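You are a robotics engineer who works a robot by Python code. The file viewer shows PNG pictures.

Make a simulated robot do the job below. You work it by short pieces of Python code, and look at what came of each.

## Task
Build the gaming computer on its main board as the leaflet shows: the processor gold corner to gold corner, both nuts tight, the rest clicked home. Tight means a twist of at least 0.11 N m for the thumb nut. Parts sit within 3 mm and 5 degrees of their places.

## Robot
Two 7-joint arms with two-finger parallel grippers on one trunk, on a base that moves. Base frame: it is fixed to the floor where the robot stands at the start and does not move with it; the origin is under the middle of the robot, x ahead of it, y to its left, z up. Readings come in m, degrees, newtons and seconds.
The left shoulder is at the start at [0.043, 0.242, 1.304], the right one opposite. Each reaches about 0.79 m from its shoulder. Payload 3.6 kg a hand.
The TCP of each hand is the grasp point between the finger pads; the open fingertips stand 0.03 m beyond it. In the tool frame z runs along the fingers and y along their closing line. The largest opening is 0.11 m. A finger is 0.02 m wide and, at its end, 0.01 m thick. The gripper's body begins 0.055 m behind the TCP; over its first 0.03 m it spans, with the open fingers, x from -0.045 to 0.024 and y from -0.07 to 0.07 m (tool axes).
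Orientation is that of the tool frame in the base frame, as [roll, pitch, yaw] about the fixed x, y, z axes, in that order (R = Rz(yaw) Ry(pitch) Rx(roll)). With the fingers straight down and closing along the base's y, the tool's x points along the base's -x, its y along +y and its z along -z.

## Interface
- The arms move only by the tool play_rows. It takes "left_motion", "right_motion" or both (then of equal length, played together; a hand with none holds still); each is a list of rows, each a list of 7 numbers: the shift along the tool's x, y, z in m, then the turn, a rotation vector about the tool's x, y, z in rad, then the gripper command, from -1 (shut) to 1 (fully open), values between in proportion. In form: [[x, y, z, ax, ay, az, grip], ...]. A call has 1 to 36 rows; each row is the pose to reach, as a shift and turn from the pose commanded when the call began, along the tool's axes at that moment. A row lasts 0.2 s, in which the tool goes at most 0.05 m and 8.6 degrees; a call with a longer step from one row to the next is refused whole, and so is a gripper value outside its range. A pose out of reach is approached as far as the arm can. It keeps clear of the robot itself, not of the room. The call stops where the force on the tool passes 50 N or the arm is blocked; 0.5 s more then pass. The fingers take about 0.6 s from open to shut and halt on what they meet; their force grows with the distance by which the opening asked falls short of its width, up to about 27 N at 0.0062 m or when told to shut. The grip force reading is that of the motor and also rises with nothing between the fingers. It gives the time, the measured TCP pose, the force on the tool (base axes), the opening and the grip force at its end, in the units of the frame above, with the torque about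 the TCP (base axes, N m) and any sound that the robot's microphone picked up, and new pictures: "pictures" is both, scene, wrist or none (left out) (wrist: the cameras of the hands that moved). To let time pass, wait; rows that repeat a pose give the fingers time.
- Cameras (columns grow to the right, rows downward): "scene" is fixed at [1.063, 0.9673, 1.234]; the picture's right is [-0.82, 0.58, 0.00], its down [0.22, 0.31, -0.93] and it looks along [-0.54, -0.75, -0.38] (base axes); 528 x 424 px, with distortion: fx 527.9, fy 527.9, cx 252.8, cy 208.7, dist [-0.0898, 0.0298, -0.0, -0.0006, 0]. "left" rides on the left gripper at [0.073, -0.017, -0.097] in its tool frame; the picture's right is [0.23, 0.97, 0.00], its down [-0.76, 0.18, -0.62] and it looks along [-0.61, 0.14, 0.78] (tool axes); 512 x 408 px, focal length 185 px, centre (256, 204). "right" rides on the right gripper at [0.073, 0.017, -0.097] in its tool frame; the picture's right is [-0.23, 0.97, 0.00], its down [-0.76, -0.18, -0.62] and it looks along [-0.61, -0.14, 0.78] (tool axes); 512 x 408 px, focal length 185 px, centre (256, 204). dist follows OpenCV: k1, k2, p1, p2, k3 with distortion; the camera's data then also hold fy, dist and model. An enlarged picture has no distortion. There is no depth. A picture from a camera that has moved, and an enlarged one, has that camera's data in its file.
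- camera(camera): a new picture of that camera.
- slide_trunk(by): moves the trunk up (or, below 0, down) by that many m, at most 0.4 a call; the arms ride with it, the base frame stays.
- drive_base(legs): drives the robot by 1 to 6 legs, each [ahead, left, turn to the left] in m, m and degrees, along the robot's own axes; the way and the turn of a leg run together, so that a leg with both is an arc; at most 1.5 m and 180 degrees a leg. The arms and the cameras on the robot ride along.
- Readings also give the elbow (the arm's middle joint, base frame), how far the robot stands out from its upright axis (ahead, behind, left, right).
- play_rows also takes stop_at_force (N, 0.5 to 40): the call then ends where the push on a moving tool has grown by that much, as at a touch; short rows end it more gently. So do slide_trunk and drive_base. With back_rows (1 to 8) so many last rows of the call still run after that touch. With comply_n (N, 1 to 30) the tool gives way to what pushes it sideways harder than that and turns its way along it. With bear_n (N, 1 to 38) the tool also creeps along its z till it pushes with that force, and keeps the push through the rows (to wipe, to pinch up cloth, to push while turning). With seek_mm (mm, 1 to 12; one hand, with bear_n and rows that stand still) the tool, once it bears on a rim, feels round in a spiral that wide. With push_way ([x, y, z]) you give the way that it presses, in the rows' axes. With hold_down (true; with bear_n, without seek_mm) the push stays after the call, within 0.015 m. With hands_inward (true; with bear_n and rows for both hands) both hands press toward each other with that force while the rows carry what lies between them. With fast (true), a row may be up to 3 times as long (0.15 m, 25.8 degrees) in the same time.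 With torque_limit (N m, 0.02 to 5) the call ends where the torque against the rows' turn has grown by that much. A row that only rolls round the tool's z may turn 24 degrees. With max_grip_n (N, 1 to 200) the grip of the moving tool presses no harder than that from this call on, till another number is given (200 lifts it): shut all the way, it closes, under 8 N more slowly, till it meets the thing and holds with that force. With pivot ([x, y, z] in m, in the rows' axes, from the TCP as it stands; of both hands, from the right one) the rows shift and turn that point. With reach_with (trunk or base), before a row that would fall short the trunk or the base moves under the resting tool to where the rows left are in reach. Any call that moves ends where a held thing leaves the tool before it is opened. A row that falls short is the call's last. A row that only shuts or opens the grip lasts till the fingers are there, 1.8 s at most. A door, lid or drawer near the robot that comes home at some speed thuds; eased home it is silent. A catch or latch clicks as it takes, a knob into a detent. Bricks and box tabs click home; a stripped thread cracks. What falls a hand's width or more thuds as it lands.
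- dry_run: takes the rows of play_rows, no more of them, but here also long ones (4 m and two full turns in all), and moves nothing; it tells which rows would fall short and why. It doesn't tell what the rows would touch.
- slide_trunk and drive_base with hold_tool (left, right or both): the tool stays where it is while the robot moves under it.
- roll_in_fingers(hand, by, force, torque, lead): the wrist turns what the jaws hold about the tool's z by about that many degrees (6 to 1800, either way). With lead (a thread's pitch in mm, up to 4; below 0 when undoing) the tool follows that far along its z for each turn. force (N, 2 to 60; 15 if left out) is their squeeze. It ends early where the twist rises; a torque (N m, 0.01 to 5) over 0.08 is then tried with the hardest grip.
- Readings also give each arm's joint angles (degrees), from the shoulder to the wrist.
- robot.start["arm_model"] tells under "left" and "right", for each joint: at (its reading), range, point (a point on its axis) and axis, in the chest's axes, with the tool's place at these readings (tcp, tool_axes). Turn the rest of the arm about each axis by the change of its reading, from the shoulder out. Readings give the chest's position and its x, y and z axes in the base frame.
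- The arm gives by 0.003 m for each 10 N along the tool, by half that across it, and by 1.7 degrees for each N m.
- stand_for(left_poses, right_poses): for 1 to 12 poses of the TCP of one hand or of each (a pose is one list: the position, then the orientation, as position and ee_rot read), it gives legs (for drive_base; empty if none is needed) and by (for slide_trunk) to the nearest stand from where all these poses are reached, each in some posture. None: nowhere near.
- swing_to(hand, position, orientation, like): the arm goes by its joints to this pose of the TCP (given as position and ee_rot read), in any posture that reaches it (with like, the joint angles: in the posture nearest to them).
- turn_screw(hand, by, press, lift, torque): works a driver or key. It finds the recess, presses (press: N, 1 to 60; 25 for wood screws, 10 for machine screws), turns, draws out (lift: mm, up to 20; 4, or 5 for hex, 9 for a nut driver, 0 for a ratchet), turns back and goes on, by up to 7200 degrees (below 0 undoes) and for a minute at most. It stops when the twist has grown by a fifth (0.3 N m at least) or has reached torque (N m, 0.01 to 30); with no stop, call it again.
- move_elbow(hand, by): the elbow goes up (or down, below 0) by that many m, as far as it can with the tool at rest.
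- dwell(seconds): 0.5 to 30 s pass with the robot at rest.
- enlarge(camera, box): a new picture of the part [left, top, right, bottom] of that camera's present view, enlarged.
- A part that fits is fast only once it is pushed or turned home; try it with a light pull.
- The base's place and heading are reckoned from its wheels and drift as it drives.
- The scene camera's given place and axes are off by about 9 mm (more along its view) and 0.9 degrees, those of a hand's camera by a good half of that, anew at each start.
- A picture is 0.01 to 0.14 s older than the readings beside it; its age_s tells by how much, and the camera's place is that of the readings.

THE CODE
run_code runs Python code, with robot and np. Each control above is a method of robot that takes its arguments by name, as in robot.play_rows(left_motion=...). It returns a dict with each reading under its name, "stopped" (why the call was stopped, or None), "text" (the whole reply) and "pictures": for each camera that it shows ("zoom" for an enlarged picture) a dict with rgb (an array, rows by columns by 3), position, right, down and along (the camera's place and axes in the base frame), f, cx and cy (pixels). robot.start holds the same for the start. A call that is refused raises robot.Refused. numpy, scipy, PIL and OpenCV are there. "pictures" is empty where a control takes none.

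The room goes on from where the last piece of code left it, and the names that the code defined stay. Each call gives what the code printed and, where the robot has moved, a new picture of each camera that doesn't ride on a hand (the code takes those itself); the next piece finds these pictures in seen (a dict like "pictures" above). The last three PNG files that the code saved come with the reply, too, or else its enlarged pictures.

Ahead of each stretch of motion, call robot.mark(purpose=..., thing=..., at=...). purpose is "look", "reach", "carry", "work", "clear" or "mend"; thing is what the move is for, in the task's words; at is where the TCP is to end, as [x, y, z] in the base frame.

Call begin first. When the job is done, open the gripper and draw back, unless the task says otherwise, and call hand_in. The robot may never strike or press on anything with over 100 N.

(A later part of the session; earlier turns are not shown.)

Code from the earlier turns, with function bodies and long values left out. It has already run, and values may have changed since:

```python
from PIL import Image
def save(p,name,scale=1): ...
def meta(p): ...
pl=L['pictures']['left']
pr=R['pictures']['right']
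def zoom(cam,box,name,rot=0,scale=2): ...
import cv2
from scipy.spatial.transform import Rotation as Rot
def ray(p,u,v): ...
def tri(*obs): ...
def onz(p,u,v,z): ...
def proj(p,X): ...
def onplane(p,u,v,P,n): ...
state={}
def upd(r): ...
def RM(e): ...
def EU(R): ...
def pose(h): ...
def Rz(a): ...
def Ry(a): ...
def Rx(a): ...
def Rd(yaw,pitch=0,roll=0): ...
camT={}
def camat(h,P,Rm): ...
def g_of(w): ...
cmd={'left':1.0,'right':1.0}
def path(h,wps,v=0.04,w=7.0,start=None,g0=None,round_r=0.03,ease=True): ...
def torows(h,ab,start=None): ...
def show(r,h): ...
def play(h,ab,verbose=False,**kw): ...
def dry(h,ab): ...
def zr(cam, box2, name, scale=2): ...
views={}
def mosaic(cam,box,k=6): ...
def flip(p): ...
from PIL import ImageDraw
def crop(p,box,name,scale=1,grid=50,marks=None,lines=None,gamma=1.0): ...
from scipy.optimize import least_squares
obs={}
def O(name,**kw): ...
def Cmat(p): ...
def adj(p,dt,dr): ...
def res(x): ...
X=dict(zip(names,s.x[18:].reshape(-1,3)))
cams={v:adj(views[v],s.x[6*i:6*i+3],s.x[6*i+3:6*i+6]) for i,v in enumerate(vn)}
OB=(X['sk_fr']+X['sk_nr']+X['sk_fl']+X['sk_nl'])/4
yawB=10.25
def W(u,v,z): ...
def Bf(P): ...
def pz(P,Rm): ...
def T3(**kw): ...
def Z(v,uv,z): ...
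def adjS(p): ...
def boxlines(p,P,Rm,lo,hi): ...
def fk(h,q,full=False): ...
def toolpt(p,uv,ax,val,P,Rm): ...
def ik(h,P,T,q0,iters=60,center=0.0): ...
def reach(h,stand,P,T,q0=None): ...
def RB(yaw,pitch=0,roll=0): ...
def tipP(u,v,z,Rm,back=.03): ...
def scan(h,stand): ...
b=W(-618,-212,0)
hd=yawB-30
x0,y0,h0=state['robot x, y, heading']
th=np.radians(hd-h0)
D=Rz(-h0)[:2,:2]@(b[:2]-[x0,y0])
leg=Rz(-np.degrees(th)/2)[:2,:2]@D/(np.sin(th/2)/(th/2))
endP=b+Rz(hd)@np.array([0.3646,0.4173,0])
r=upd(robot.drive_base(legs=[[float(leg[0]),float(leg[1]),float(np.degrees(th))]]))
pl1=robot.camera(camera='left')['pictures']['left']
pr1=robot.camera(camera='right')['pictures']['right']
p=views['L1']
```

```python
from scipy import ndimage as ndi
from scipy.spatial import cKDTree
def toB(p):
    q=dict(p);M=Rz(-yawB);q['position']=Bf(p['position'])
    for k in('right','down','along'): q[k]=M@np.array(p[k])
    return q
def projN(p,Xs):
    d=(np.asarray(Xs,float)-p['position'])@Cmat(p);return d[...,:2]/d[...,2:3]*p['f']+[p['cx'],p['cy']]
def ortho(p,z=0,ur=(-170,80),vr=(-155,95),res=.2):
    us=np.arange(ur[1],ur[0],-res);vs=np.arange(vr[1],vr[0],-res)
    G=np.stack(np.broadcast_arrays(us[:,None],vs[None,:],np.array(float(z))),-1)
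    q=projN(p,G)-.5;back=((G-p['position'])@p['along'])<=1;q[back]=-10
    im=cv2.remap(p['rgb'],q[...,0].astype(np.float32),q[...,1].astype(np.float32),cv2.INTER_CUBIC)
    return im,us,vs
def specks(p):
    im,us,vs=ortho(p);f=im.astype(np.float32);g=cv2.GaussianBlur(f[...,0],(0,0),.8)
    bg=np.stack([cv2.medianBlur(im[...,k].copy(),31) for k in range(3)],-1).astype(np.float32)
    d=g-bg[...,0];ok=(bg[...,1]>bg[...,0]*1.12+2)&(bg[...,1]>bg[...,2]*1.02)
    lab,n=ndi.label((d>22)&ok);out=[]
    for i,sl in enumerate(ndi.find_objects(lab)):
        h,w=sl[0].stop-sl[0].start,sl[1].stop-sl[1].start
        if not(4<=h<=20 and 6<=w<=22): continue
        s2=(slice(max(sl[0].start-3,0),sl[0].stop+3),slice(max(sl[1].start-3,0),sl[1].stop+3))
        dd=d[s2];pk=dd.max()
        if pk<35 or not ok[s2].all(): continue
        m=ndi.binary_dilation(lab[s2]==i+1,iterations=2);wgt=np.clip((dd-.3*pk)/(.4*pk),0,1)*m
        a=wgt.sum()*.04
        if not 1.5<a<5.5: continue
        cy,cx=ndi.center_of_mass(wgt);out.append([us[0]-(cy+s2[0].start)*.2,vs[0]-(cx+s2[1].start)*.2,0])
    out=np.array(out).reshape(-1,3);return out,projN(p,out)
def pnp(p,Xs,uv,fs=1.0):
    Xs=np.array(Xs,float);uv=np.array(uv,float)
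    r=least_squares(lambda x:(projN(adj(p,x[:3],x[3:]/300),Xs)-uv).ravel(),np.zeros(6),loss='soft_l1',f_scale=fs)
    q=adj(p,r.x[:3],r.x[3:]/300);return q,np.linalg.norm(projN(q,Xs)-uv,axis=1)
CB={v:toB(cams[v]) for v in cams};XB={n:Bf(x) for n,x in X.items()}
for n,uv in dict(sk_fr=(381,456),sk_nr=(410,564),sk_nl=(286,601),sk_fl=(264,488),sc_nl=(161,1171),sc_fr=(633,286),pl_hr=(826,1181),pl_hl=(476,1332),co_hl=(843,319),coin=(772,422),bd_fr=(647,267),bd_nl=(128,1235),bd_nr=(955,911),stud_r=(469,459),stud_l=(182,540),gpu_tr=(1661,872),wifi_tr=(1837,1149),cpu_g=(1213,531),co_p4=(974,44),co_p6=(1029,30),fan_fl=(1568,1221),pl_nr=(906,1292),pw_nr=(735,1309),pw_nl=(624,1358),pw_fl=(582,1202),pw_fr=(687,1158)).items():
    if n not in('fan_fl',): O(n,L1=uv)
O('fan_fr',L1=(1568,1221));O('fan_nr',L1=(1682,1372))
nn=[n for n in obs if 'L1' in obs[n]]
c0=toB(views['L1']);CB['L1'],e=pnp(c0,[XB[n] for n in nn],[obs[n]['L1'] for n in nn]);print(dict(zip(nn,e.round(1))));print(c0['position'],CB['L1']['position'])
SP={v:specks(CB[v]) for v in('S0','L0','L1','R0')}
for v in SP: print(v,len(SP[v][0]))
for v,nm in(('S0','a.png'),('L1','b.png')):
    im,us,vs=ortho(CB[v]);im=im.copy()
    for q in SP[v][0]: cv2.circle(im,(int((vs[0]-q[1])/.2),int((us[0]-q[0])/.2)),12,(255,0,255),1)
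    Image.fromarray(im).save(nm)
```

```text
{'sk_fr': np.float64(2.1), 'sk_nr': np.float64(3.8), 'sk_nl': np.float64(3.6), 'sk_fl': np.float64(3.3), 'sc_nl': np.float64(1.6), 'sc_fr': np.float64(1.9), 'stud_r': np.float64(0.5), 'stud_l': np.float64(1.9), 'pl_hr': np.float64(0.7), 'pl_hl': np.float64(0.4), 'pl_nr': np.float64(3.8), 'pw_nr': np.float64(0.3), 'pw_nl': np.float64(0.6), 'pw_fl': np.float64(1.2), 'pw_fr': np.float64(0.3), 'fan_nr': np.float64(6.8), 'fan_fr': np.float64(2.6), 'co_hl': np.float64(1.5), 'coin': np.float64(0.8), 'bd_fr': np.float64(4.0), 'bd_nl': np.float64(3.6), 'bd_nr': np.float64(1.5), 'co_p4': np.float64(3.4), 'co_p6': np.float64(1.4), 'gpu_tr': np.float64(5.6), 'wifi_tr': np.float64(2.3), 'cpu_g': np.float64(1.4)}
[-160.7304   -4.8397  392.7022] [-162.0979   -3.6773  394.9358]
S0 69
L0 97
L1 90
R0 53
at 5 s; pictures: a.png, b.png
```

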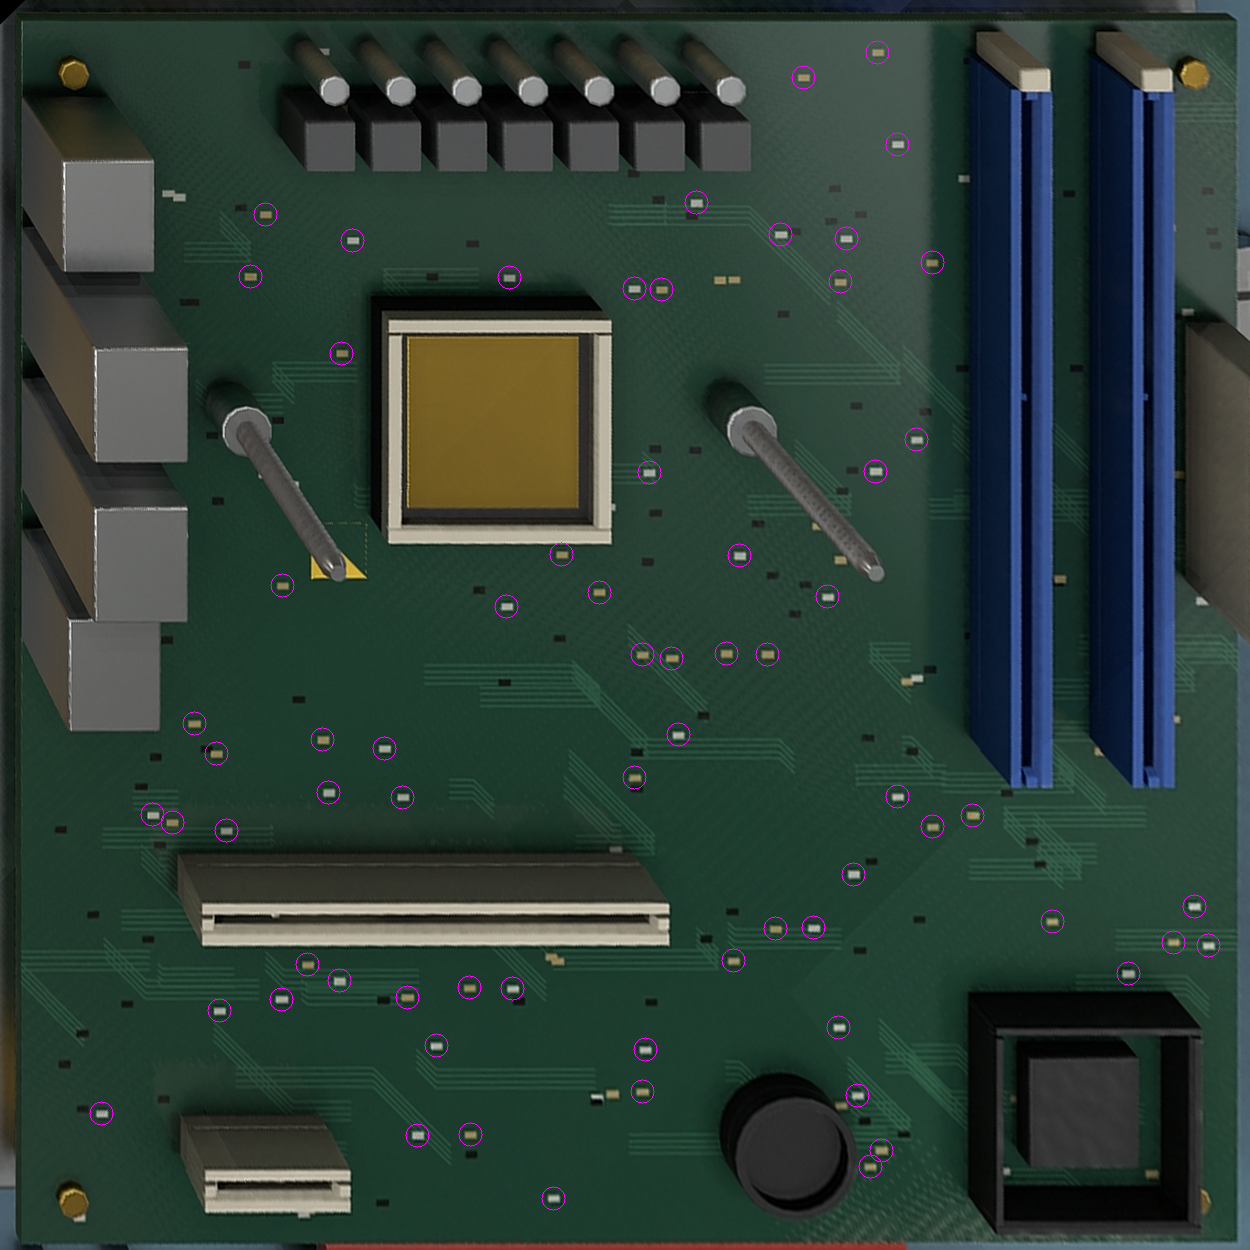

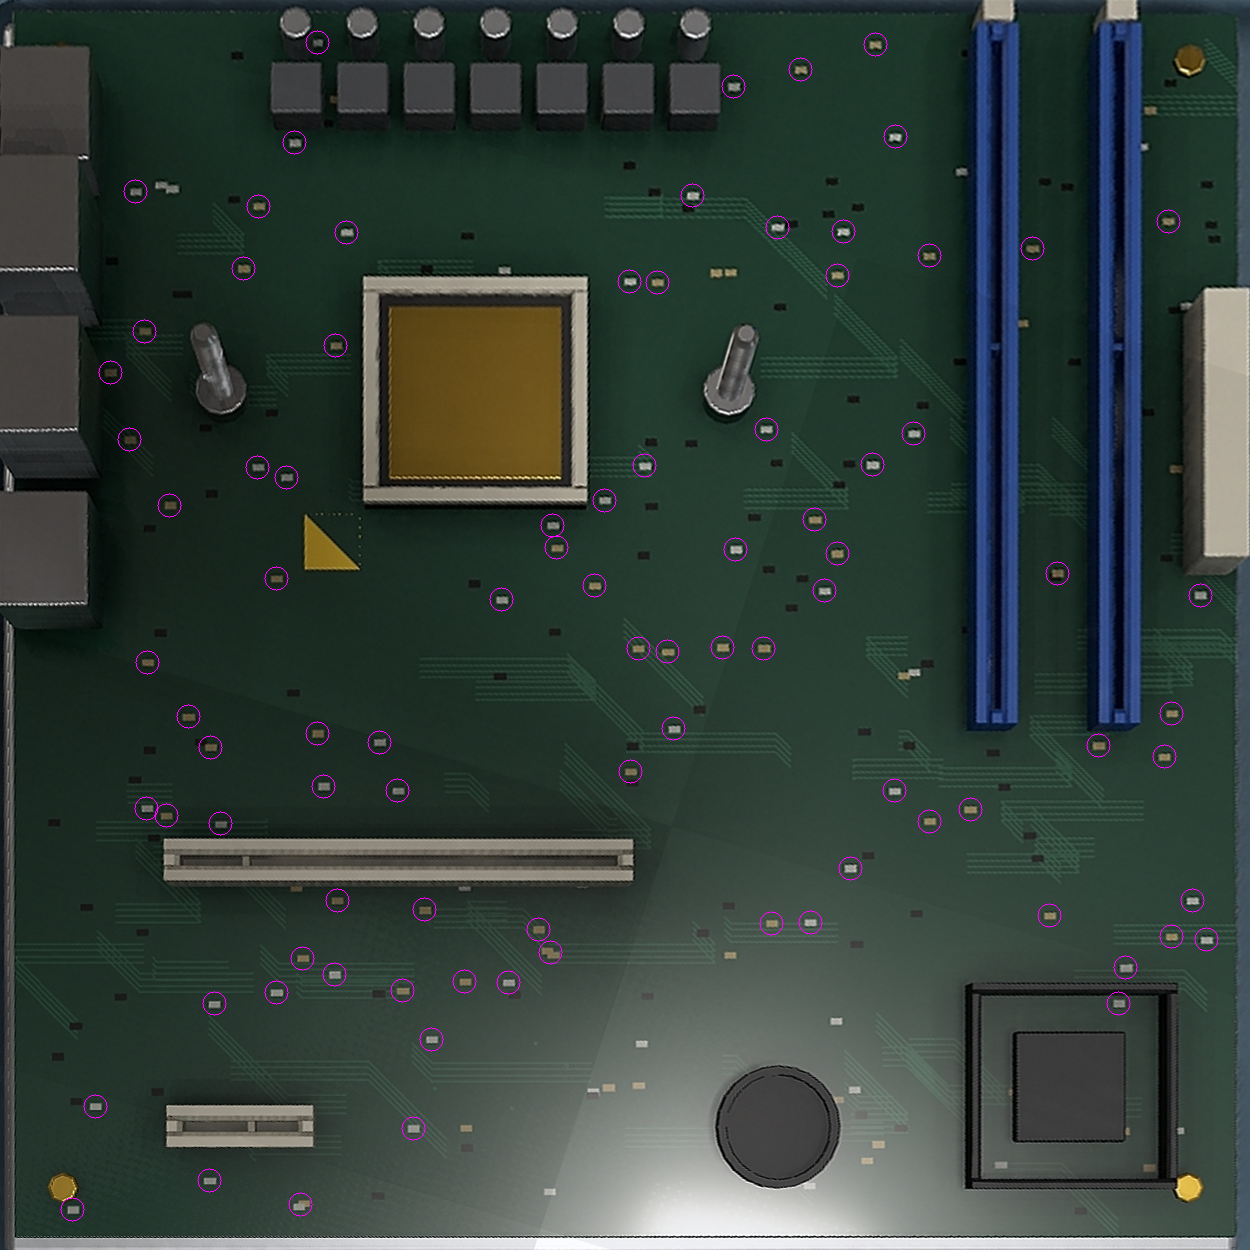

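```python
def match(Xa,Xb,tol=.9,maxshift=6):
    # vote for a shift, then nearest neighbours with an affine refinement
    D=(Xb[None,:,:2]-Xa[:,None,:2]).reshape(-1,2);D=D[np.linalg.norm(D,axis=1)<maxshift]
    if len(D)==0: return [],[]
    cnt=(np.linalg.norm(D[:,None]-D[None],axis=2)<tol).sum(1);sh=D[cnt.argmax()]
    Y=Xa[:,:2]+sh;tr=cKDTree(Xb[:,:2])
    for t_ in(tol*1.5,tol,tol*.7):
        d,j=tr.query(Y);i=np.where(d<t_)[0]
        if len(i)>=5:
            Aa=np.c_[Xa[:,:2],np.ones(len(Xa))];M=np.linalg.lstsq(Aa[i],Xb[j[i],:2],rcond=None)[0];Y=Aa@M
    d,j=tr.query(Y);i=np.where(d<tol*.7)[0];return i,j[i]
MAP=SP['L1'][0].copy();sobs=[{'L1':uv} for uv in SP['L1'][1]]
for v in('L0','S0','R0'):
    i,j=match(SP[v][0],MAP);print(v,len(i))
    for a,b_ in zip(i,j): sobs[b_][v]=SP[v][1][a]
    if v!='R0':
        sh=np.median(MAP[j]-SP[v][0][i],axis=0)
        for a in set(range(len(SP[v][0])))-set(i):
            if np.linalg.norm(MAP-(SP[v][0][a]+sh),axis=1).min()>2: MAP=np.vstack([MAP,SP[v][0][a]+sh]);sobs.append({v:SP[v][1][a]})
keep=[k for k in range(len(MAP)) if len(sobs[k])>=2];print(len(MAP),len(keep))
vn=['S0','L0','L1','R0'];names=list(obs);nM=len(keep)
O('sc_nr',L0=(706,396),L1=(910,885));XB['sc_nr']=np.array([-157.5,-142,2.]);names=list(obs)
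def res2(x,split=False):
    cs={v:adj(CB[v],x[6*i:6*i+3],x[6*i+3:6*i+6]/300) for i,v in enumerate(vn)}
    M=np.c_[x[24:24+2*nM].reshape(-1,2),np.zeros(nM)];Xs=x[24+2*nM:].reshape(-1,3);r=[];r2=[]
    for v in vn:
        k=[a for a,b_ in enumerate(keep) if v in sobs[b_]]
        r.append(((projN(cs[v],M[k])-np.array([sobs[keep[a]][v] for a in k]))/.25).ravel())
        k=[a for a,n in enumerate(names) if v in obs[n]]
        r2.append(((projN(cs[v],Xs[k])-np.array([obs[names[a]][v] for a in k]))/1.2).ravel())
    I=lambda n:Xs[names.index(n)]
    c=(I('sk_fr')+I('sk_nr')+I('sk_fl')+I('sk_nl'))/4
    g=np.array([c[0],c[1],np.linalg.norm((I('sc_fr')-I('sc_nl'))[:2])-224*2**.5,(I('sc_fr')-I('sc_nl'))[:2].sum()])*100
    if split: return cs,M,Xs,r,r2
    return np.concatenate(r+r2+[g])
x0=np.r_[np.zeros(24),MAP[keep,:2].ravel(),np.array([XB[n] for n in names]).ravel()]
s2=least_squares(res2,x0,loss='soft_l1',max_nfev=60)
cs,M,Xs,r1,r2=res2(s2.x,True)
print([np.median(abs(a))*.25 for a in r1],[np.median(abs(a))*1.2 for a in r2])
CB.update(cs);XB=dict(zip(names,Xs));MAP0=M
for n in names: print(n,XB[n].round(1))
```

```text
L0 83
S0 68
R0 52
105 99
[np.float64(0.041001949950782546), np.float64(0.062267968685588926), np.float64(0.03827777115583331), np.float64(0.033105131431341306)] [np.float64(0.34194904312008134), np.float64(0.357531728836733), np.float64(0.39513475220039146), np.float64(0.57643344003219)]
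sk_fr [ 21.8 -22.1   4.3]
sk_nr [-22.2 -22.1   4.4]
sk_nl [-22.   21.8   4. ]
sk_fl [22.4 22.4  3.9]
sc_nl [-157.1   82.     1.1]
sc_fr [  66.9 -142.     1. ]
stud_r [ -0.2 -50.3  29.4]
stud_l [ 0.1 49.9 29.5]
pl_hr [-211.7  -88.4  -12.8]
pl_hl [-211.7   11.5  -12.8]
pl_nr [-237.4  -98.2  -13.1]
pl_nl [-238.2   20.8  -13.8]
pw_nr [-227.2  -54.   -12.8]
pw_nl [-227.1  -23.1  -13. ]
pw_fl [-196.4  -22.9  -12.6]
pw_fr [-196.4  -53.9  -12.8]
fan_fl [-265.2 -130.7   68. ]
fan_nl [-289.2 -133.2   67.9]
fan_nr [-278.4 -224.    67.1]
fan_fr [-254.2 -221.3   67.5]
fan_nlb [-288.7 -132.6  -23.4]
co_hl [  31.2 -224.    -7.9]
coin [   1.7 -179.6  -20.4]
bd_fr [  76.4 -151.9   -1. ]
bd_nl [-167.1   92.1   -1.4]
bd_nr [-167.3 -151.7   -0.5]
co_p1 [  -0.3 -262.5  111.1]
co_p3 [   0.4 -286.7  110.9]
co_p4 [  65.1 -261.3  110.7]
co_p6 [  65.8 -285.6  110.4]
co_nl [ -13.7 -253.5  108.1]
co_nlb [ -11.7 -250.8   18.4]
nut1 [-273.6    1.6   -5.3]
nut2 [-273.3   61.5   -5.1]
gpu_tr [-213.7 -323.1   43.5]
gpu_br [-212.6 -322.4  -16.6]
wifi_tr [-273.5 -323.    29.6]
cpu_g [ -89.3 -318.5  -18.1]
ram1_f [ -48.6 -198.2   12.2]
ram2_f [ -48.4 -253.    12.1]
ram1_n [-178.3 -197.3   12. ]
ram2_n [-178.8 -252.9   11.3]
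ch_fr [-117.8 -139.     5. ]
ch_fl [-117.1  -97.8    4.5]
ch_nl [-157.9  -97.9    4.8]
ch_nr [-157.9 -138.2    5. ]
cell_h [-145.1  -59.7    3.5]
sc_nr [-157.6 -141.7    1.5]
at 5 s; pictures: none, as the robot has not moved
```

```python
def TB(**kw):
    Xx,e=tri(*[(CB[v],*uv) for v,uv in kw.items()]);return Xx.round(2),np.round(e,2)
def ZB(v,uv,z): return onz(CB[v],*uv,z).round(2)
def look(vs,P,half,name,size=520,marks=None,lines=None,gamma=.8,cols=None):
    ims=[]
    for v in vs:
        p=CB[v];c=projN(p,P);h=half*p['f']/((np.array(P)-p['position'])@p['along'])
        box=[int(c[0]-h),int(c[1]-h),int(c[0]-h)+int(2*h),int(c[1]-h)+int(2*h)];sc=size/int(2*h)
        g=10 if h<60 else 20 if h<130 else 50
        im=crop(p,box,None,scale=sc,grid=g,gamma=gamma,marks=None if marks is None else projN(p,marks),lines=None if lines is None else [projN(p,l).tolist() for l in lines])
        ImageDraw.Draw(im).text((size-60,size-14),v,fill=(255,255,255));ims.append(im)
        print(v,'origin',box[:2],'scale %.3f'%sc);LK[v]=(box[0],box[1],sc,((len(ims)-1)%(cols or len(vs)))*size,((len(ims)-1)//(cols or len(vs)))*size)
    cols=cols or len(ims);out=Image.new('RGB',(size*cols,size*((len(ims)+cols-1)//cols)))
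    for i,im in enumerate(ims): out.paste(im,((i%cols)*size,(i//cols)*size))
    out.save(name);LKS[name[0]]=dict(LK)
LK={};LKS={}
def px(img,v,x,y):
    l,t,sc,ox,oy=LKS[img][v];return (l+(x-ox)/sc,t+(y-oy)/sc)
def TP(img,**kw): return TB(**{v:px(img,v,*uv) for v,uv in kw.items()})
def ZP(img,v,uv,z): return ZB(v,px(img,v,*uv),z)
look(['S0','L1'],[-105,-335,-20],32,'a.png',size=650)
look(['S0','L1'],[0,0,3],35,'b.png',size=650)
```

```text
S0 origin [564, 268] scale 3.125
L1 origin [1190, 474] scale 3.824
S0 origin [1145, 776] scale 1.976
L1 origin [238, 430] scale 3.368
at 5 s; pictures: a.png, b.png
```

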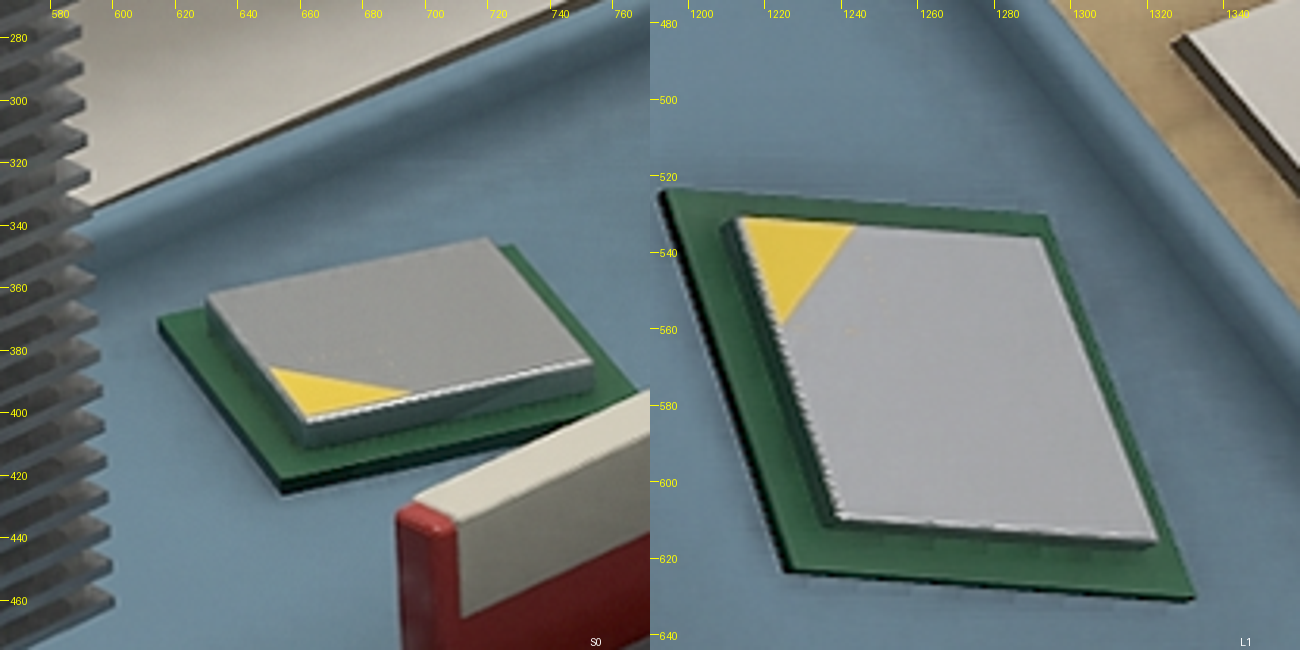

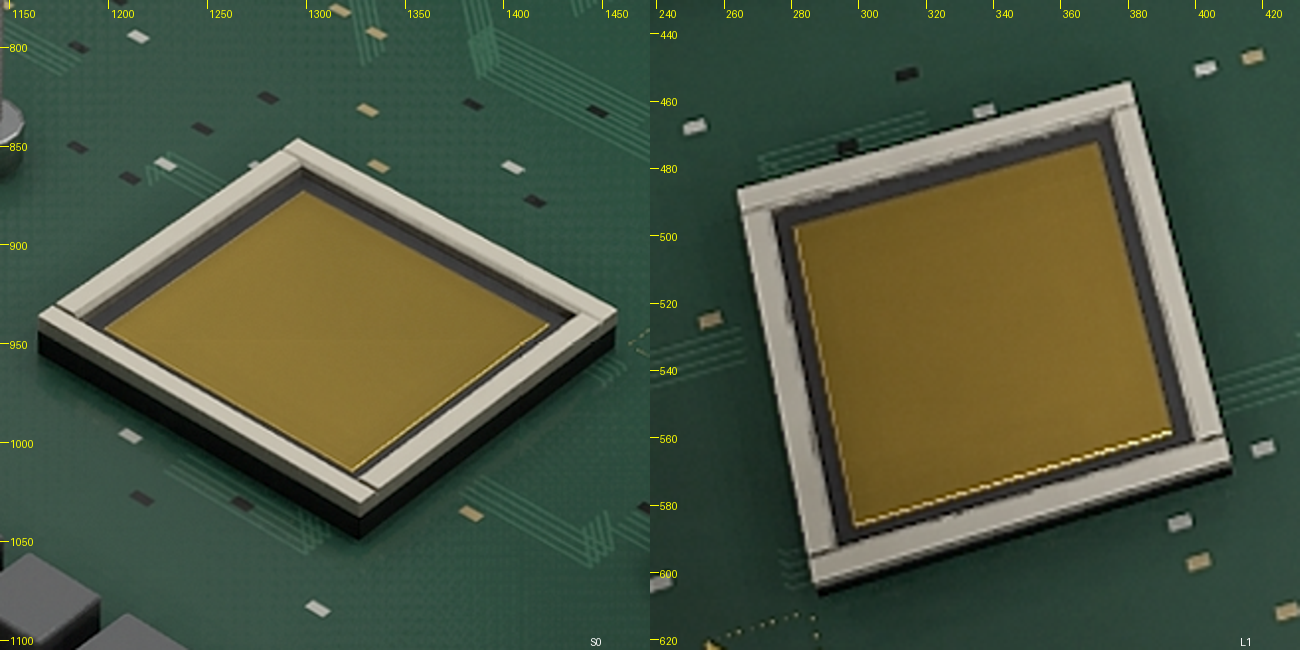

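```python
ih=[TP('a',S0=(306,421),L1=(737,217)),TP('a',S0=(206,297),L1=(1041,238)),TP('a',S0=(487,237),L1=(1158,540)),TP('a',S0=(594,361),L1=(836,517))]
for a in ih: print('ihs',a)
ih=np.array([a[0] for a in ih]);print(ih.mean(0),[(np.linalg.norm(ih[i]-ih[i-1]).round(1),np.degrees(np.arctan2(*(ih[i]-ih[i-1])[1::-1])).round(1)) for i in range(4)])
print('sub',TP('a',S0=(281,481),L1=(666,188)),TP('a',S0=(157,319),L1=(1046,214)),TP('a',S0=(512,244),L1=(1196,597)),'bottom',TP('a',S0=(282,496),L1=(658,193)))
print('gold',TP('b',S0=(303,190),L1=(1173,433)),TP('b',S0=(105,329),L1=(1098,141)),TP('b',S0=(549,324),L1=(853,527)),TP('b',S0=(352,472),L1=(792,227)))
print('rim in',TP('b',S0=(302,166),L1=(1196,438)),TP('b',S0=(577,314),L1=(836,549)),TP('b',S0=(76,317),L1=(1110,108)))
print('rim out',TP('b',S0=(298,138),L1=(1231,459)),TP('b',S0=(617,312),L1=(812,584)),TP('b',S0=(38,315),L1=(1130,81)),TP('b',S0=(360,503),L1=(737,189)))
for v in('L0','L1'):
    P,Rm=views[v]['tcp'];c=CB[v];C=Cmat(c)*[-1,-1,1];n=Cmat(views[v])*[-1,-1,1]
    print(v,np.degrees(Rot.from_matrix(Rz(yawB)@C@n.T).as_rotvec()),W(*c['position'])-views[v]['position'], Rm.T@(views[v]['position']-P))
```

```text
ihs (array([ -88.99, -318.95,  -18.54]), array([0.08, 0.08]))
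ihs (array([ -99.48, -346.61,  -18.87]), array([0.05, 0.05]))
ihs (array([-126.84, -335.77,  -18.51]), array([0.18, 0.18]))
ihs (array([-116.2 , -307.88,  -18.36]), array([0.18, 0.18]))
[-107.8775 -327.3025  -18.57  ] [(np.float64(29.4), np.float64(-22.1)), (np.float64(29.6), np.float64(-110.8)), (np.float64(29.4), np.float64(158.4)), (np.float64(29.9), np.float64(69.1))]
sub (array([ -83.81, -316.85,  -22.2 ]), array([0.01, 0.01])) (array([ -97.13, -351.59,  -22.17]), array([0.02, 0.02])) (array([-131.95, -338.02,  -21.91]), array([0.16, 0.16])) bottom (array([ -83.75, -316.82,  -23.74]), array([0.07, 0.07]))
gold (array([-16.99, -17.13,   3.17]), array([0.03, 0.03])) (array([ 16.94, -17.11,   3.15]), array([0.13, 0.13])) (array([-16.87,  16.94,   3.18]), array([0.12, 0.12])) (array([17.03, 16.97,  3.16]), array([0.08, 0.08]))
rim in (array([-18.82, -19.07,   4.52]), array([0.18, 0.18])) (array([-19.02,  18.99,   4.39]), array([0.13, 0.13])) (array([ 19.44, -19.17,   5.02]), array([0.18, 0.18]))
rim out (array([-22.1 , -22.13,   4.97]), array([0.03, 0.03])) (array([-21.94,  22.05,   4.69]), array([0.08, 0.08])) (array([ 21.99, -22.18,   5.02]), array([0.05, 0.05])) (array([22.17, 21.9 ,  4.97]), array([0.03, 0.03]))
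L0 [-0.2035  0.022   0.2702] [-0.0011  0.0025  0.0014] [ 0.0732 -0.0181 -0.0974]
L1 [-0.0681  0.1263  0.3767] [-0.0004  0.002   0.0014] [ 0.0724 -0.0168 -0.099 ]
at 5 s; pictures: none, as the robot has not moved
```

```python
# board frame in the present base frame, from the last located view
def setB(v):
    global OB,yawB
    P,Rm=views[v]['tcp'];c=CB[v];Cb=Cmat(c)*([-1,-1,1] if c.get('flipped') else 1)
    Rt=Cb@HE['R'].T;Pt=c['position']-Rt@HE['t']
    M=Rm@Rt.T;yawB=float(np.degrees(np.arctan2(M[1,0]-M[0,1],M[0,0]+M[1,1])));OB=P-Rz(yawB)@Pt/1000
    print('B:',OB,yawB)
HE=dict(t=np.array([73,-17,-97.5]),R=camT['left']['R'].copy())
u_,_,vt=np.linalg.svd(HE['R']);HE['R']=u_@vt
print(OB,yawB);OB0,yawB0=OB.copy(),yawB
setB('L1')
Sc=toB(views['S0']);dC=Cmat(CB['S0'])@Cmat(Sc).T
def sceneB(p):
    q=dict(p);q['position']=CB['S0']['position'].copy()
    for k in('right','down','along'): q[k]=CB['S0'][k].copy()
    return q
views['Sl']=mosaic('scene',[150,85,255,230]);CB['Sl']=sceneB(views['Sl'])
print('leaflet bottom',TB(S0=(936,182),L1=(1834,1061)),'foot',ZB('L1',(1329,484),-30))
crop(CB['Sl'],[0,0,630,870],'a.png')
look(['S0','L1'],[-168,-335,-12],38,'b.png',size=650)
```

```text
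[0.6935 0.5591 0.8131] 10.25
B: [0.6936 0.5568 0.8104] 10.064247382843437
leaflet bottom (array([-277.07, -391.99,  -27.91]), array([0.37, 0.37])) foot [ -84.46 -385.57  -30.  ]
S0 origin [699, 165] scale 2.743
L1 origin [1311, 616] scale 2.876
at 5 s; pictures: a.png, b.png
```

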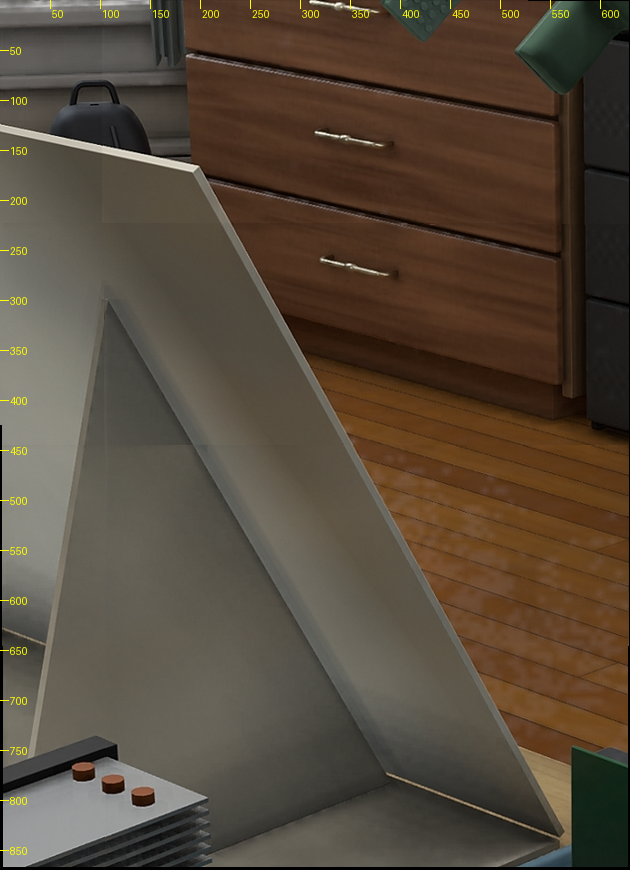

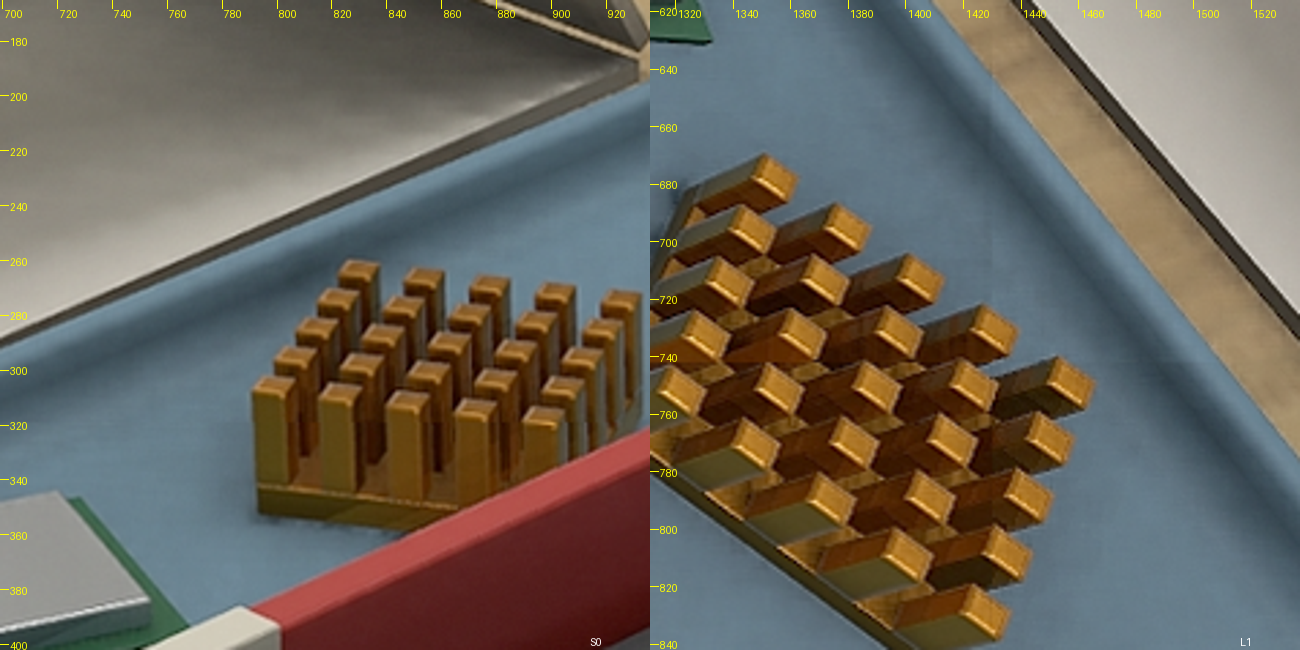

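```python
sk=[TP('b',S0=(274,382),L1=(772,177)),TP('b',S0=(545,411),L1=(678,393)),TP('b',S0=(621,295),L1=(981,609)),TP('b',S0=(359,266),L1=(1069,381))]
print(sk);sk=np.array([a[0] for a in sk]);print(sk.mean(0),[(np.linalg.norm(sk[i]-sk[i-1]).round(1),np.degrees(np.arctan2(*(sk[i]-sk[i-1])[1::-1])).round(1)) for i in range(4)])
nrm=np.array([np.sin(np.radians(-1.6)),np.cos(np.radians(-1.6)),0])
print('leaflet top',onplane(CB['Sl'],198,167,np.array([-277,-392,0.]),nrm))
def chest(): return np.array(state['chest position']),np.array(state['chest axes']).T
def ikB(h,PB,Rm,q0=None,dz=0):
    Cp,Ca=chest();return ik(h,Ca.T@(W(*PB)-Cp-[0,0,dz]),Ca.T@Rm,state[h+'_joint angles'] if q0 is None else q0,center=.3)
print('right now',Bf(pose('right')[0]),'left now',Bf(pose('left')[0]))
for PB,Rm in[((-430,-470,290),RB(35,40)),((-420,-480,300),RB(25,40)),((-400,-500,300),RB(30,38)),((-380,-520,330),RB(30,35)),((-400,-480,300),RB(45,38))]:
    print(PB,ikB('right',PB,Rm));dry('right',path('right',[(W(*PB),Rm)]))
    c=toB(camat('right',W(*PB),Rm));print(projN(c,[[0,0,0],[0,0,140],[-108,-327,0],[-133,-388,230],[-150,50,0]]).round().tolist())
for dz in(0,-.06): print(ikB('left',(-108,-327,8),RB(-111.3),dz=dz),ikB('left',(33,-273,110),RB(0),dz=dz))
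```

```text
[(array([-147.76, -321.58,   -7.5 ]), array([0.33, 0.33])), (array([-163.58, -293.53,   -7.29]), array([0.46, 0.46])), (array([-191.02, -309.25,   -7.32]), array([0.31, 0.31])), (array([-175.63, -337.32,   -7.52]), array([0.29, 0.29]))]
[-169.4975 -315.42     -7.4075] [(np.float64(32.0), np.float64(29.5)), (np.float64(32.2), np.float64(119.4)), (np.float64(31.6), np.float64(-150.2)), (np.float64(32.0), np.float64(-61.3))]
leaflet top [-126.8502 -387.8059  233.0464]
right now [-308.541  -434.8442  262.7493] left now [-89.3194 -24.8448 296.4493]
(-430, -470, 290) (array([ 103.1171,   70.3368, -117.3288,  144.    , -133.3074,   47.4478,
       -167.1974]), np.float64(0.06198685560035072), 0.0)
right hand would fall short: row 1, 2, 3, 4, 5, 6, 7, 8, 9, 10, 11 (row 1: joint 3, 5 at its end (1 is at the shoulder); short by 0.005 m and 2.0 degrees; the last pose is in reach with the trunk moved by 0.1 m; with reach_with the robot looks for a place from which the rows are in reach)
[[304.0, 158.0], [311.0, 190.0], [239.0, 132.0], [230.0, 209.0], [342.0, 139.0]]
(-420, -480, 300) (array([  98.0599,   70.4409, -109.2435,  144.    , -141.6399,   55.9465,
       -156.0839]), np.float64(0.07480132364504517), 0.0)
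right hand would fall short: row 1, 2, 3, 4, 5, 6, 7, 8, 9 (row 1: joint 3, 5 at its end (1 is at the shoulder); short by 0.007 m and 2.0 degrees; the last pose is in reach with the trunk moved by 0.1 m; with reach_with the robot looks for a place from which the rows are in reach)
[[336.0, 145.0], [345.0, 179.0], [264.0, 123.0], [258.0, 201.0], [380.0, 119.0]]
(-400, -500, 300) (array([ 108.5312,   66.8558, -117.8204,  144.    , -126.8198,   48.3675,
       -166.7799]), np.float64(0.007113066522732506), 0.0)
right hand would fall short: row 1, 2, 3, 4, 5, 6, 7, 8, 9, 10 (row 1: joint 3, 5 at its end (1 is at the shoulder); short by 0.006 m and 2.0 degrees; the last pose is in reach with the trunk moved by 0.05 m; with reach_with the robot looks for a place from which the rows are in reach)
[[329.0, 153.0], [338.0, 187.0], [264.0, 127.0], [258.0, 204.0], [372.0, 131.0]]
(-380, -520, 330) (array([ 121.5338,   63.0304, -123.0468,  139.0913, -110.6457,   48.5789,
       -172.    ]), np.float64(0.011030429204103477), 0.0)
right hand would fall short: row 1, 2, 3, 4, 5, 6, 7, 8, 9, 10 (row 1: joint 3, 5 at its end (1 is at the shoulder); short by 0.005 m and 2.0 degrees; another posture of the arm reaches the last pose; with reach_with the robot looks for a place from which the rows are in reach)
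[[336.0, 153.0], [345.0, 186.0], [273.0, 123.0], [269.0, 196.0], [379.0, 130.0]]
(-400, -480, 300) (array([ 141.7229,   42.913 , -147.    ,  142.5257, -108.5697,    9.9842,
       -163.9204]), np.float64(0.07470634636745936), 0.0)
right hand would fall short: row 1, 2, 3, 4, 5, 6, 7, 8, 9, 10, 11, 12 (row 1: joint 3, 5 at its end (1 is at the shoulder); short by 0.004 m and 2.0 degrees; another posture of the arm reaches the last pose; with reach_with the robot looks for a place from which the rows are in reach)
[[285.0, 165.0], [291.0, 197.0], [226.0, 131.0], [216.0, 208.0], [322.0, 150.0]]
(array([ 47.6912,  14.9694, -61.7399,  58.5301,  73.4363, -92.3174,
       -16.2742]), np.float64(1.502545651705919e-07), 37.96935997564259) (array([ 62.9659,  17.3733, -52.4247,  39.2158,  82.0688, -99.9542,
        75.4061]), np.float64(4.2349310593190197e-07), 37.21576255047058)
(array([  53.8373,   21.177 ,  -67.5247,   71.0091,   84.4358, -100.2038,
         -5.5897]), np.float64(1.931010281311043e-07), 44.176972327697314) (array([  68.7337,   23.8002,  -61.3653,   50.3554,   95.6867, -107.5068,
         85.6908]), np.float64(2.1982002335438175e-07), 46.800187225534074)
at 5 s; pictures: scene
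```

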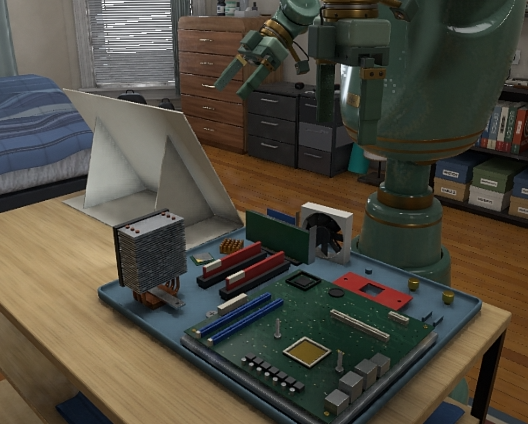

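```python
for PB,Rm in[((-420,-540,290),RB(-5,22)),((-400,-560,300),RB(5,25)),((-380,-580,310),RB(15,28)),((-420,-560,290),RB(10,15))]:
    mid=((np.array(PB)+Bf(pose('right')[0]))/2,RB(-15,25))
    print(PB,ikB('right',PB,Rm));dry('right',path('right',[(W(*mid[0]),mid[1]),(W(*PB),Rm)]))
    c=toB(camat('right',W(*PB),Rm));print(projN(c,[[0,0,0],[0,0,140],[-108,-327,0],[-133,-388,230],[-150,50,0]]).round().tolist())
ab=path('left',[(W(-112,-230,200),RB(-95)),(W(-108,-327,60),RB(-111.3))]);print(len(ab));_=dry('left',ab)
```

```text
(-420, -540, 290) (array([ 106.7186,   61.4676, -111.4573,  144.    , -137.9866,   81.2564,
       -139.0178]), np.float64(0.014723974397718182), 0.0)
right hand would fall short: row 7, 8 (row 7: joint 3, 4 at its end (1 is at the shoulder); short by 0.021 m and 3.0 degrees; the last pose is in reach with the trunk moved by 0.05 m; with reach_with the robot looks for a place from which the rows are in reach)
[[480.0, 139.0], [521.0, 180.0], [359.0, 145.0], [370.0, 227.0], [565.0, 75.0]]
(-400, -560, 300) (array([ 108.5722,   65.2163, -111.6944,  140.7719, -130.0892,   72.3051,
       -154.7428]), np.float64(6.868970332012745e-07), 3.2281107531752298)
every row is in reach
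[[438.0, 150.0], [466.0, 188.0], [343.0, 141.0], [350.0, 219.0], [508.0, 103.0]]
(-380, -580, 310) (array([ 112.6452,   66.8628, -114.9321,  134.0859, -118.4135,   62.869 ,
       -171.8589]), np.float64(3.611612372765199e-06), 0.14108887820319183)
every row is in reach
[[404.0, 156.0], [422.0, 191.0], [327.0, 137.0], [333.0, 211.0], [462.0, 121.0]]
(-420, -560, 290) (array([ 119.875 ,   60.4488, -124.1957,  138.5318, -119.0858,   71.9415,
       -162.2491]), np.float64(1.3663074711982108e-06), 5.468169389522586)
every row is in reach
[[420.0, 197.0], [448.0, 234.0], [334.0, 182.0], [342.0, 256.0], [474.0, 162.0]]
16
every row is in reach
at 5 s; pictures: scene
```

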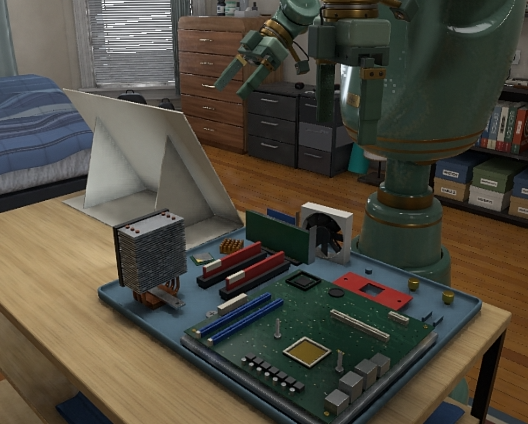

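```python
PB,Rm=(-388,-568,305),RB(8,31)
abR=path('right',[(W(-350,-505,285),RB(-14,28)),(W(*PB),Rm)]);_=dry('right',abR)
abL=path('left',[(W(-108,-205,215),RB(-88),g_of(.07)),(W(-108,-290,85),RB(-111.3),g_of(.046))]);_=dry('left',abL)
print(len(abR),len(abL))
if 'short' not in robot.dry_run(right_motion=torows('right',abR))['text']:
    abR+= [abR[-1]]*(len(abL)-len(abR))
    robot.mark(purpose='reach',thing='processor',at=W(-108,-327,9).tolist())
    rl=torows('left',abL);r=upd(robot.play_rows(left_motion=rl,right_motion=torows('right',abR),pictures='wrist'));cmd['left']=rl[-1][6];print(r['text'])
    print(Bf(pose('left')[0]))
    save(flip(r['pictures']['left']),'a.png',2);save(flip(r['pictures']['right']),'b.png',2)
```

```text
every row is in reach
every row is in reach
8 15
time_s: 9.4
left_position: [0.6376, 0.2522, 0.8962]
left_ee_rot: [179.8, 0.2, 78.5]
left_contact_force: [-0.4, 0.4, -0.7]
left_wrist_torque: [-0.03, -0.03, 0.0]
left_gripper_width: 0.0459
left_grip_force: 0.1
left_joint angles: [38.4, 19.9, -41.4, 81.5, 77.1, -119.8, -5.8]
left_elbow: [0.4585, 0.4766, 1.0705]
right_position: [0.4105, -0.0727, 1.115]
right_ee_rot: [-179.7, 31.2, -161.9]
right_contact_force: [0.2, 0.4, 0.0]
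right_wrist_torque: [-0.03, 0.0, 0.02]
right_gripper_width: 0.11
right_grip_force: 0.0
right_joint angles: [136.5, 57.3, -146.7, 139.9, -128.4, 44.4, -140.2]
right_elbow: [0.1352, -0.2828, 1.4104]
left joints allow a turn about the tool's z of: [160.0, -200.0]
right joints allow a turn about the tool's z of: [340.0, -30.0]
trunk travel left (down, up): [-0.419, 0.345]
robot x, y, heading: [0.125, 0.246, -20.1]
stands out: [0.539, 0.309, 0.407, 0.569]
chest position: [0.1462, 0.2404, 1.308]
chest axes: [[0.9369, -0.3437, -0.0633], [0.3444, 0.9388, 0.0002], [0.0593, -0.0219, 0.998]]
[-108.3661 -290.0979   85.8493]
at 9 s; pictures: scene, a.png, b.png
```

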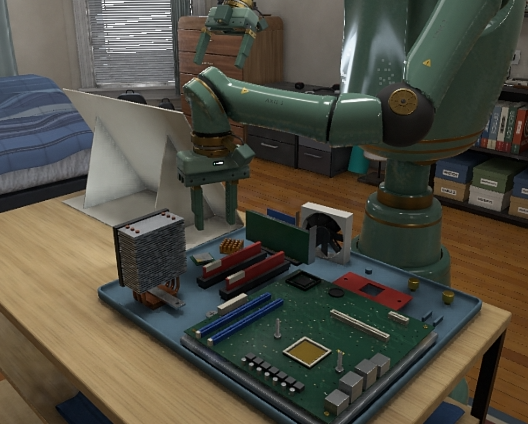

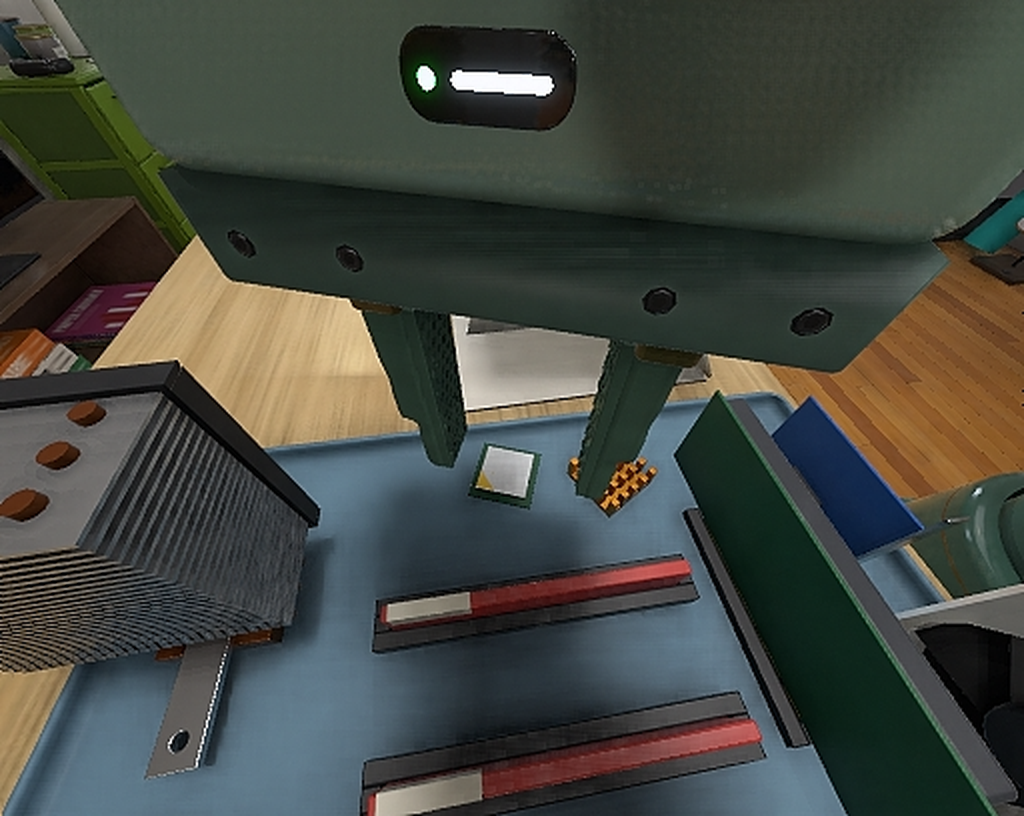

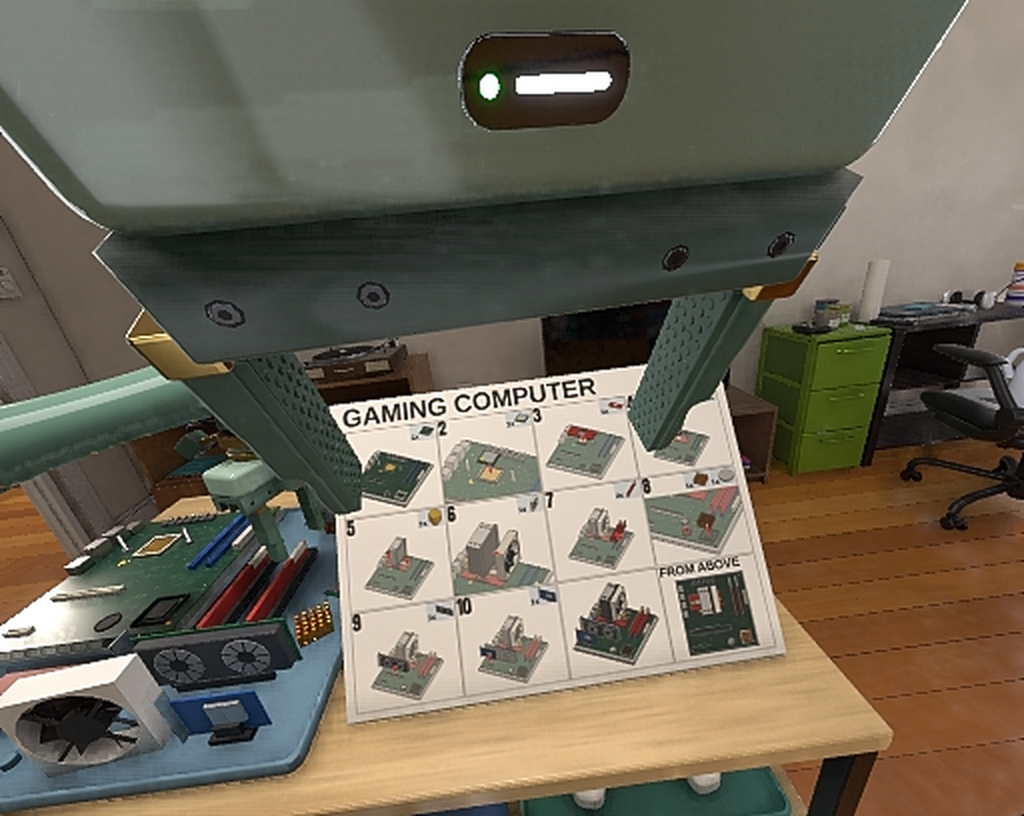

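```python
def grabS(name,box):
    views[name]=mosaic('scene',box);CB[name]=sceneB(views[name]);return CB[name]
def toolB(h='left'):
    P,Rm=pose(h);return Bf(P),Rz(-yawB)@Rm
def locate(name,c,verbose=True):
    for it in range(2):
        Xs,uv=specks(c)
        i,j=match(Xs,np.c_[MAP0[:,:2],np.zeros(len(MAP0))],tol=1.0 if it==0 else .5,maxshift=7 if it==0 else 1.5)
        if len(i)<6: print(name,'few specks',len(Xs),len(i));CB[name]=c;return None
        c,e=pnp(c,MAP0[j],uv[i],.3)
    CB[name]=c;LOC[name]=(MAP0[j],uv[i])
    if verbose: print(name,'specks',len(i),'median err %.2f'%np.median(e),'spread',np.ptp(MAP0[j],axis=0)[:2].round(0))
    return c
LOC={}
views['R2']=flip(mosaic('right',[335,0,512,185]));locate('R2',toB(views['R2']));print(CB['R2']['position'],toB(views['R2'])['position'])
p=grabS('S1',[160,55,290,245])
PB,RB_=toolB()
def armpts():
    Cp,Ca=chest();P,T,pts,axs=fk('left',state['left_joint angles'],True)
    return Bf(Cp+Ca@P),np.array([Bf(Cp+Ca@x) for x in pts]),(Rz(-yawB)@Ca@axs.T).T
tp,pts,axs=armpts();print(tp,pts,axs)
w=pts[5];ln=[projN(p,[w,w+100*axs[5]]).tolist(),projN(p,[w,w+100*axs[4]]).tolist(),projN(p,[w,tp]).tolist()]
crop(p,[0,0,p['rgb'].shape[1],p['rgb'].shape[0]],'a.png',lines=ln,gamma=.8,marks=projN(p,[PB+RB_@np.array([x,y,30]) for x in(-7,7) for y in(-23,23)]))
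save(views['R2'],'b.png')
```

```text
R2 few specks 54 1
[-501.9452 -568.9093  349.7493] [-501.9452 -568.9093  349.7493]
[-109.8578 -290.7645   81.9207] [[-490.2312  -75.77    492.7444]
 [-456.017   -17.0062  492.7581]
 [-396.5434  -14.7112  420.4919]
 [-248.2333  -36.0465  258.9284]
 [-192.5611 -114.1579  247.1963]
 [-110.1814 -290.0967  271.9996]
 [-110.0986 -290.3327  216.9884]] [[-0.5032 -0.8642 -0.0004]
 [ 0.7095 -0.4133  0.5706]
 [-0.6351 -0.0243  0.772 ]
 [-0.6981 -0.4094 -0.5874]
 [-0.4206  0.8984 -0.1263]
 [-0.8344  0.2361  0.4981]
 [-0.0016  0.0035  1.    ]]
at 9 s; pictures: a.png, b.png
```

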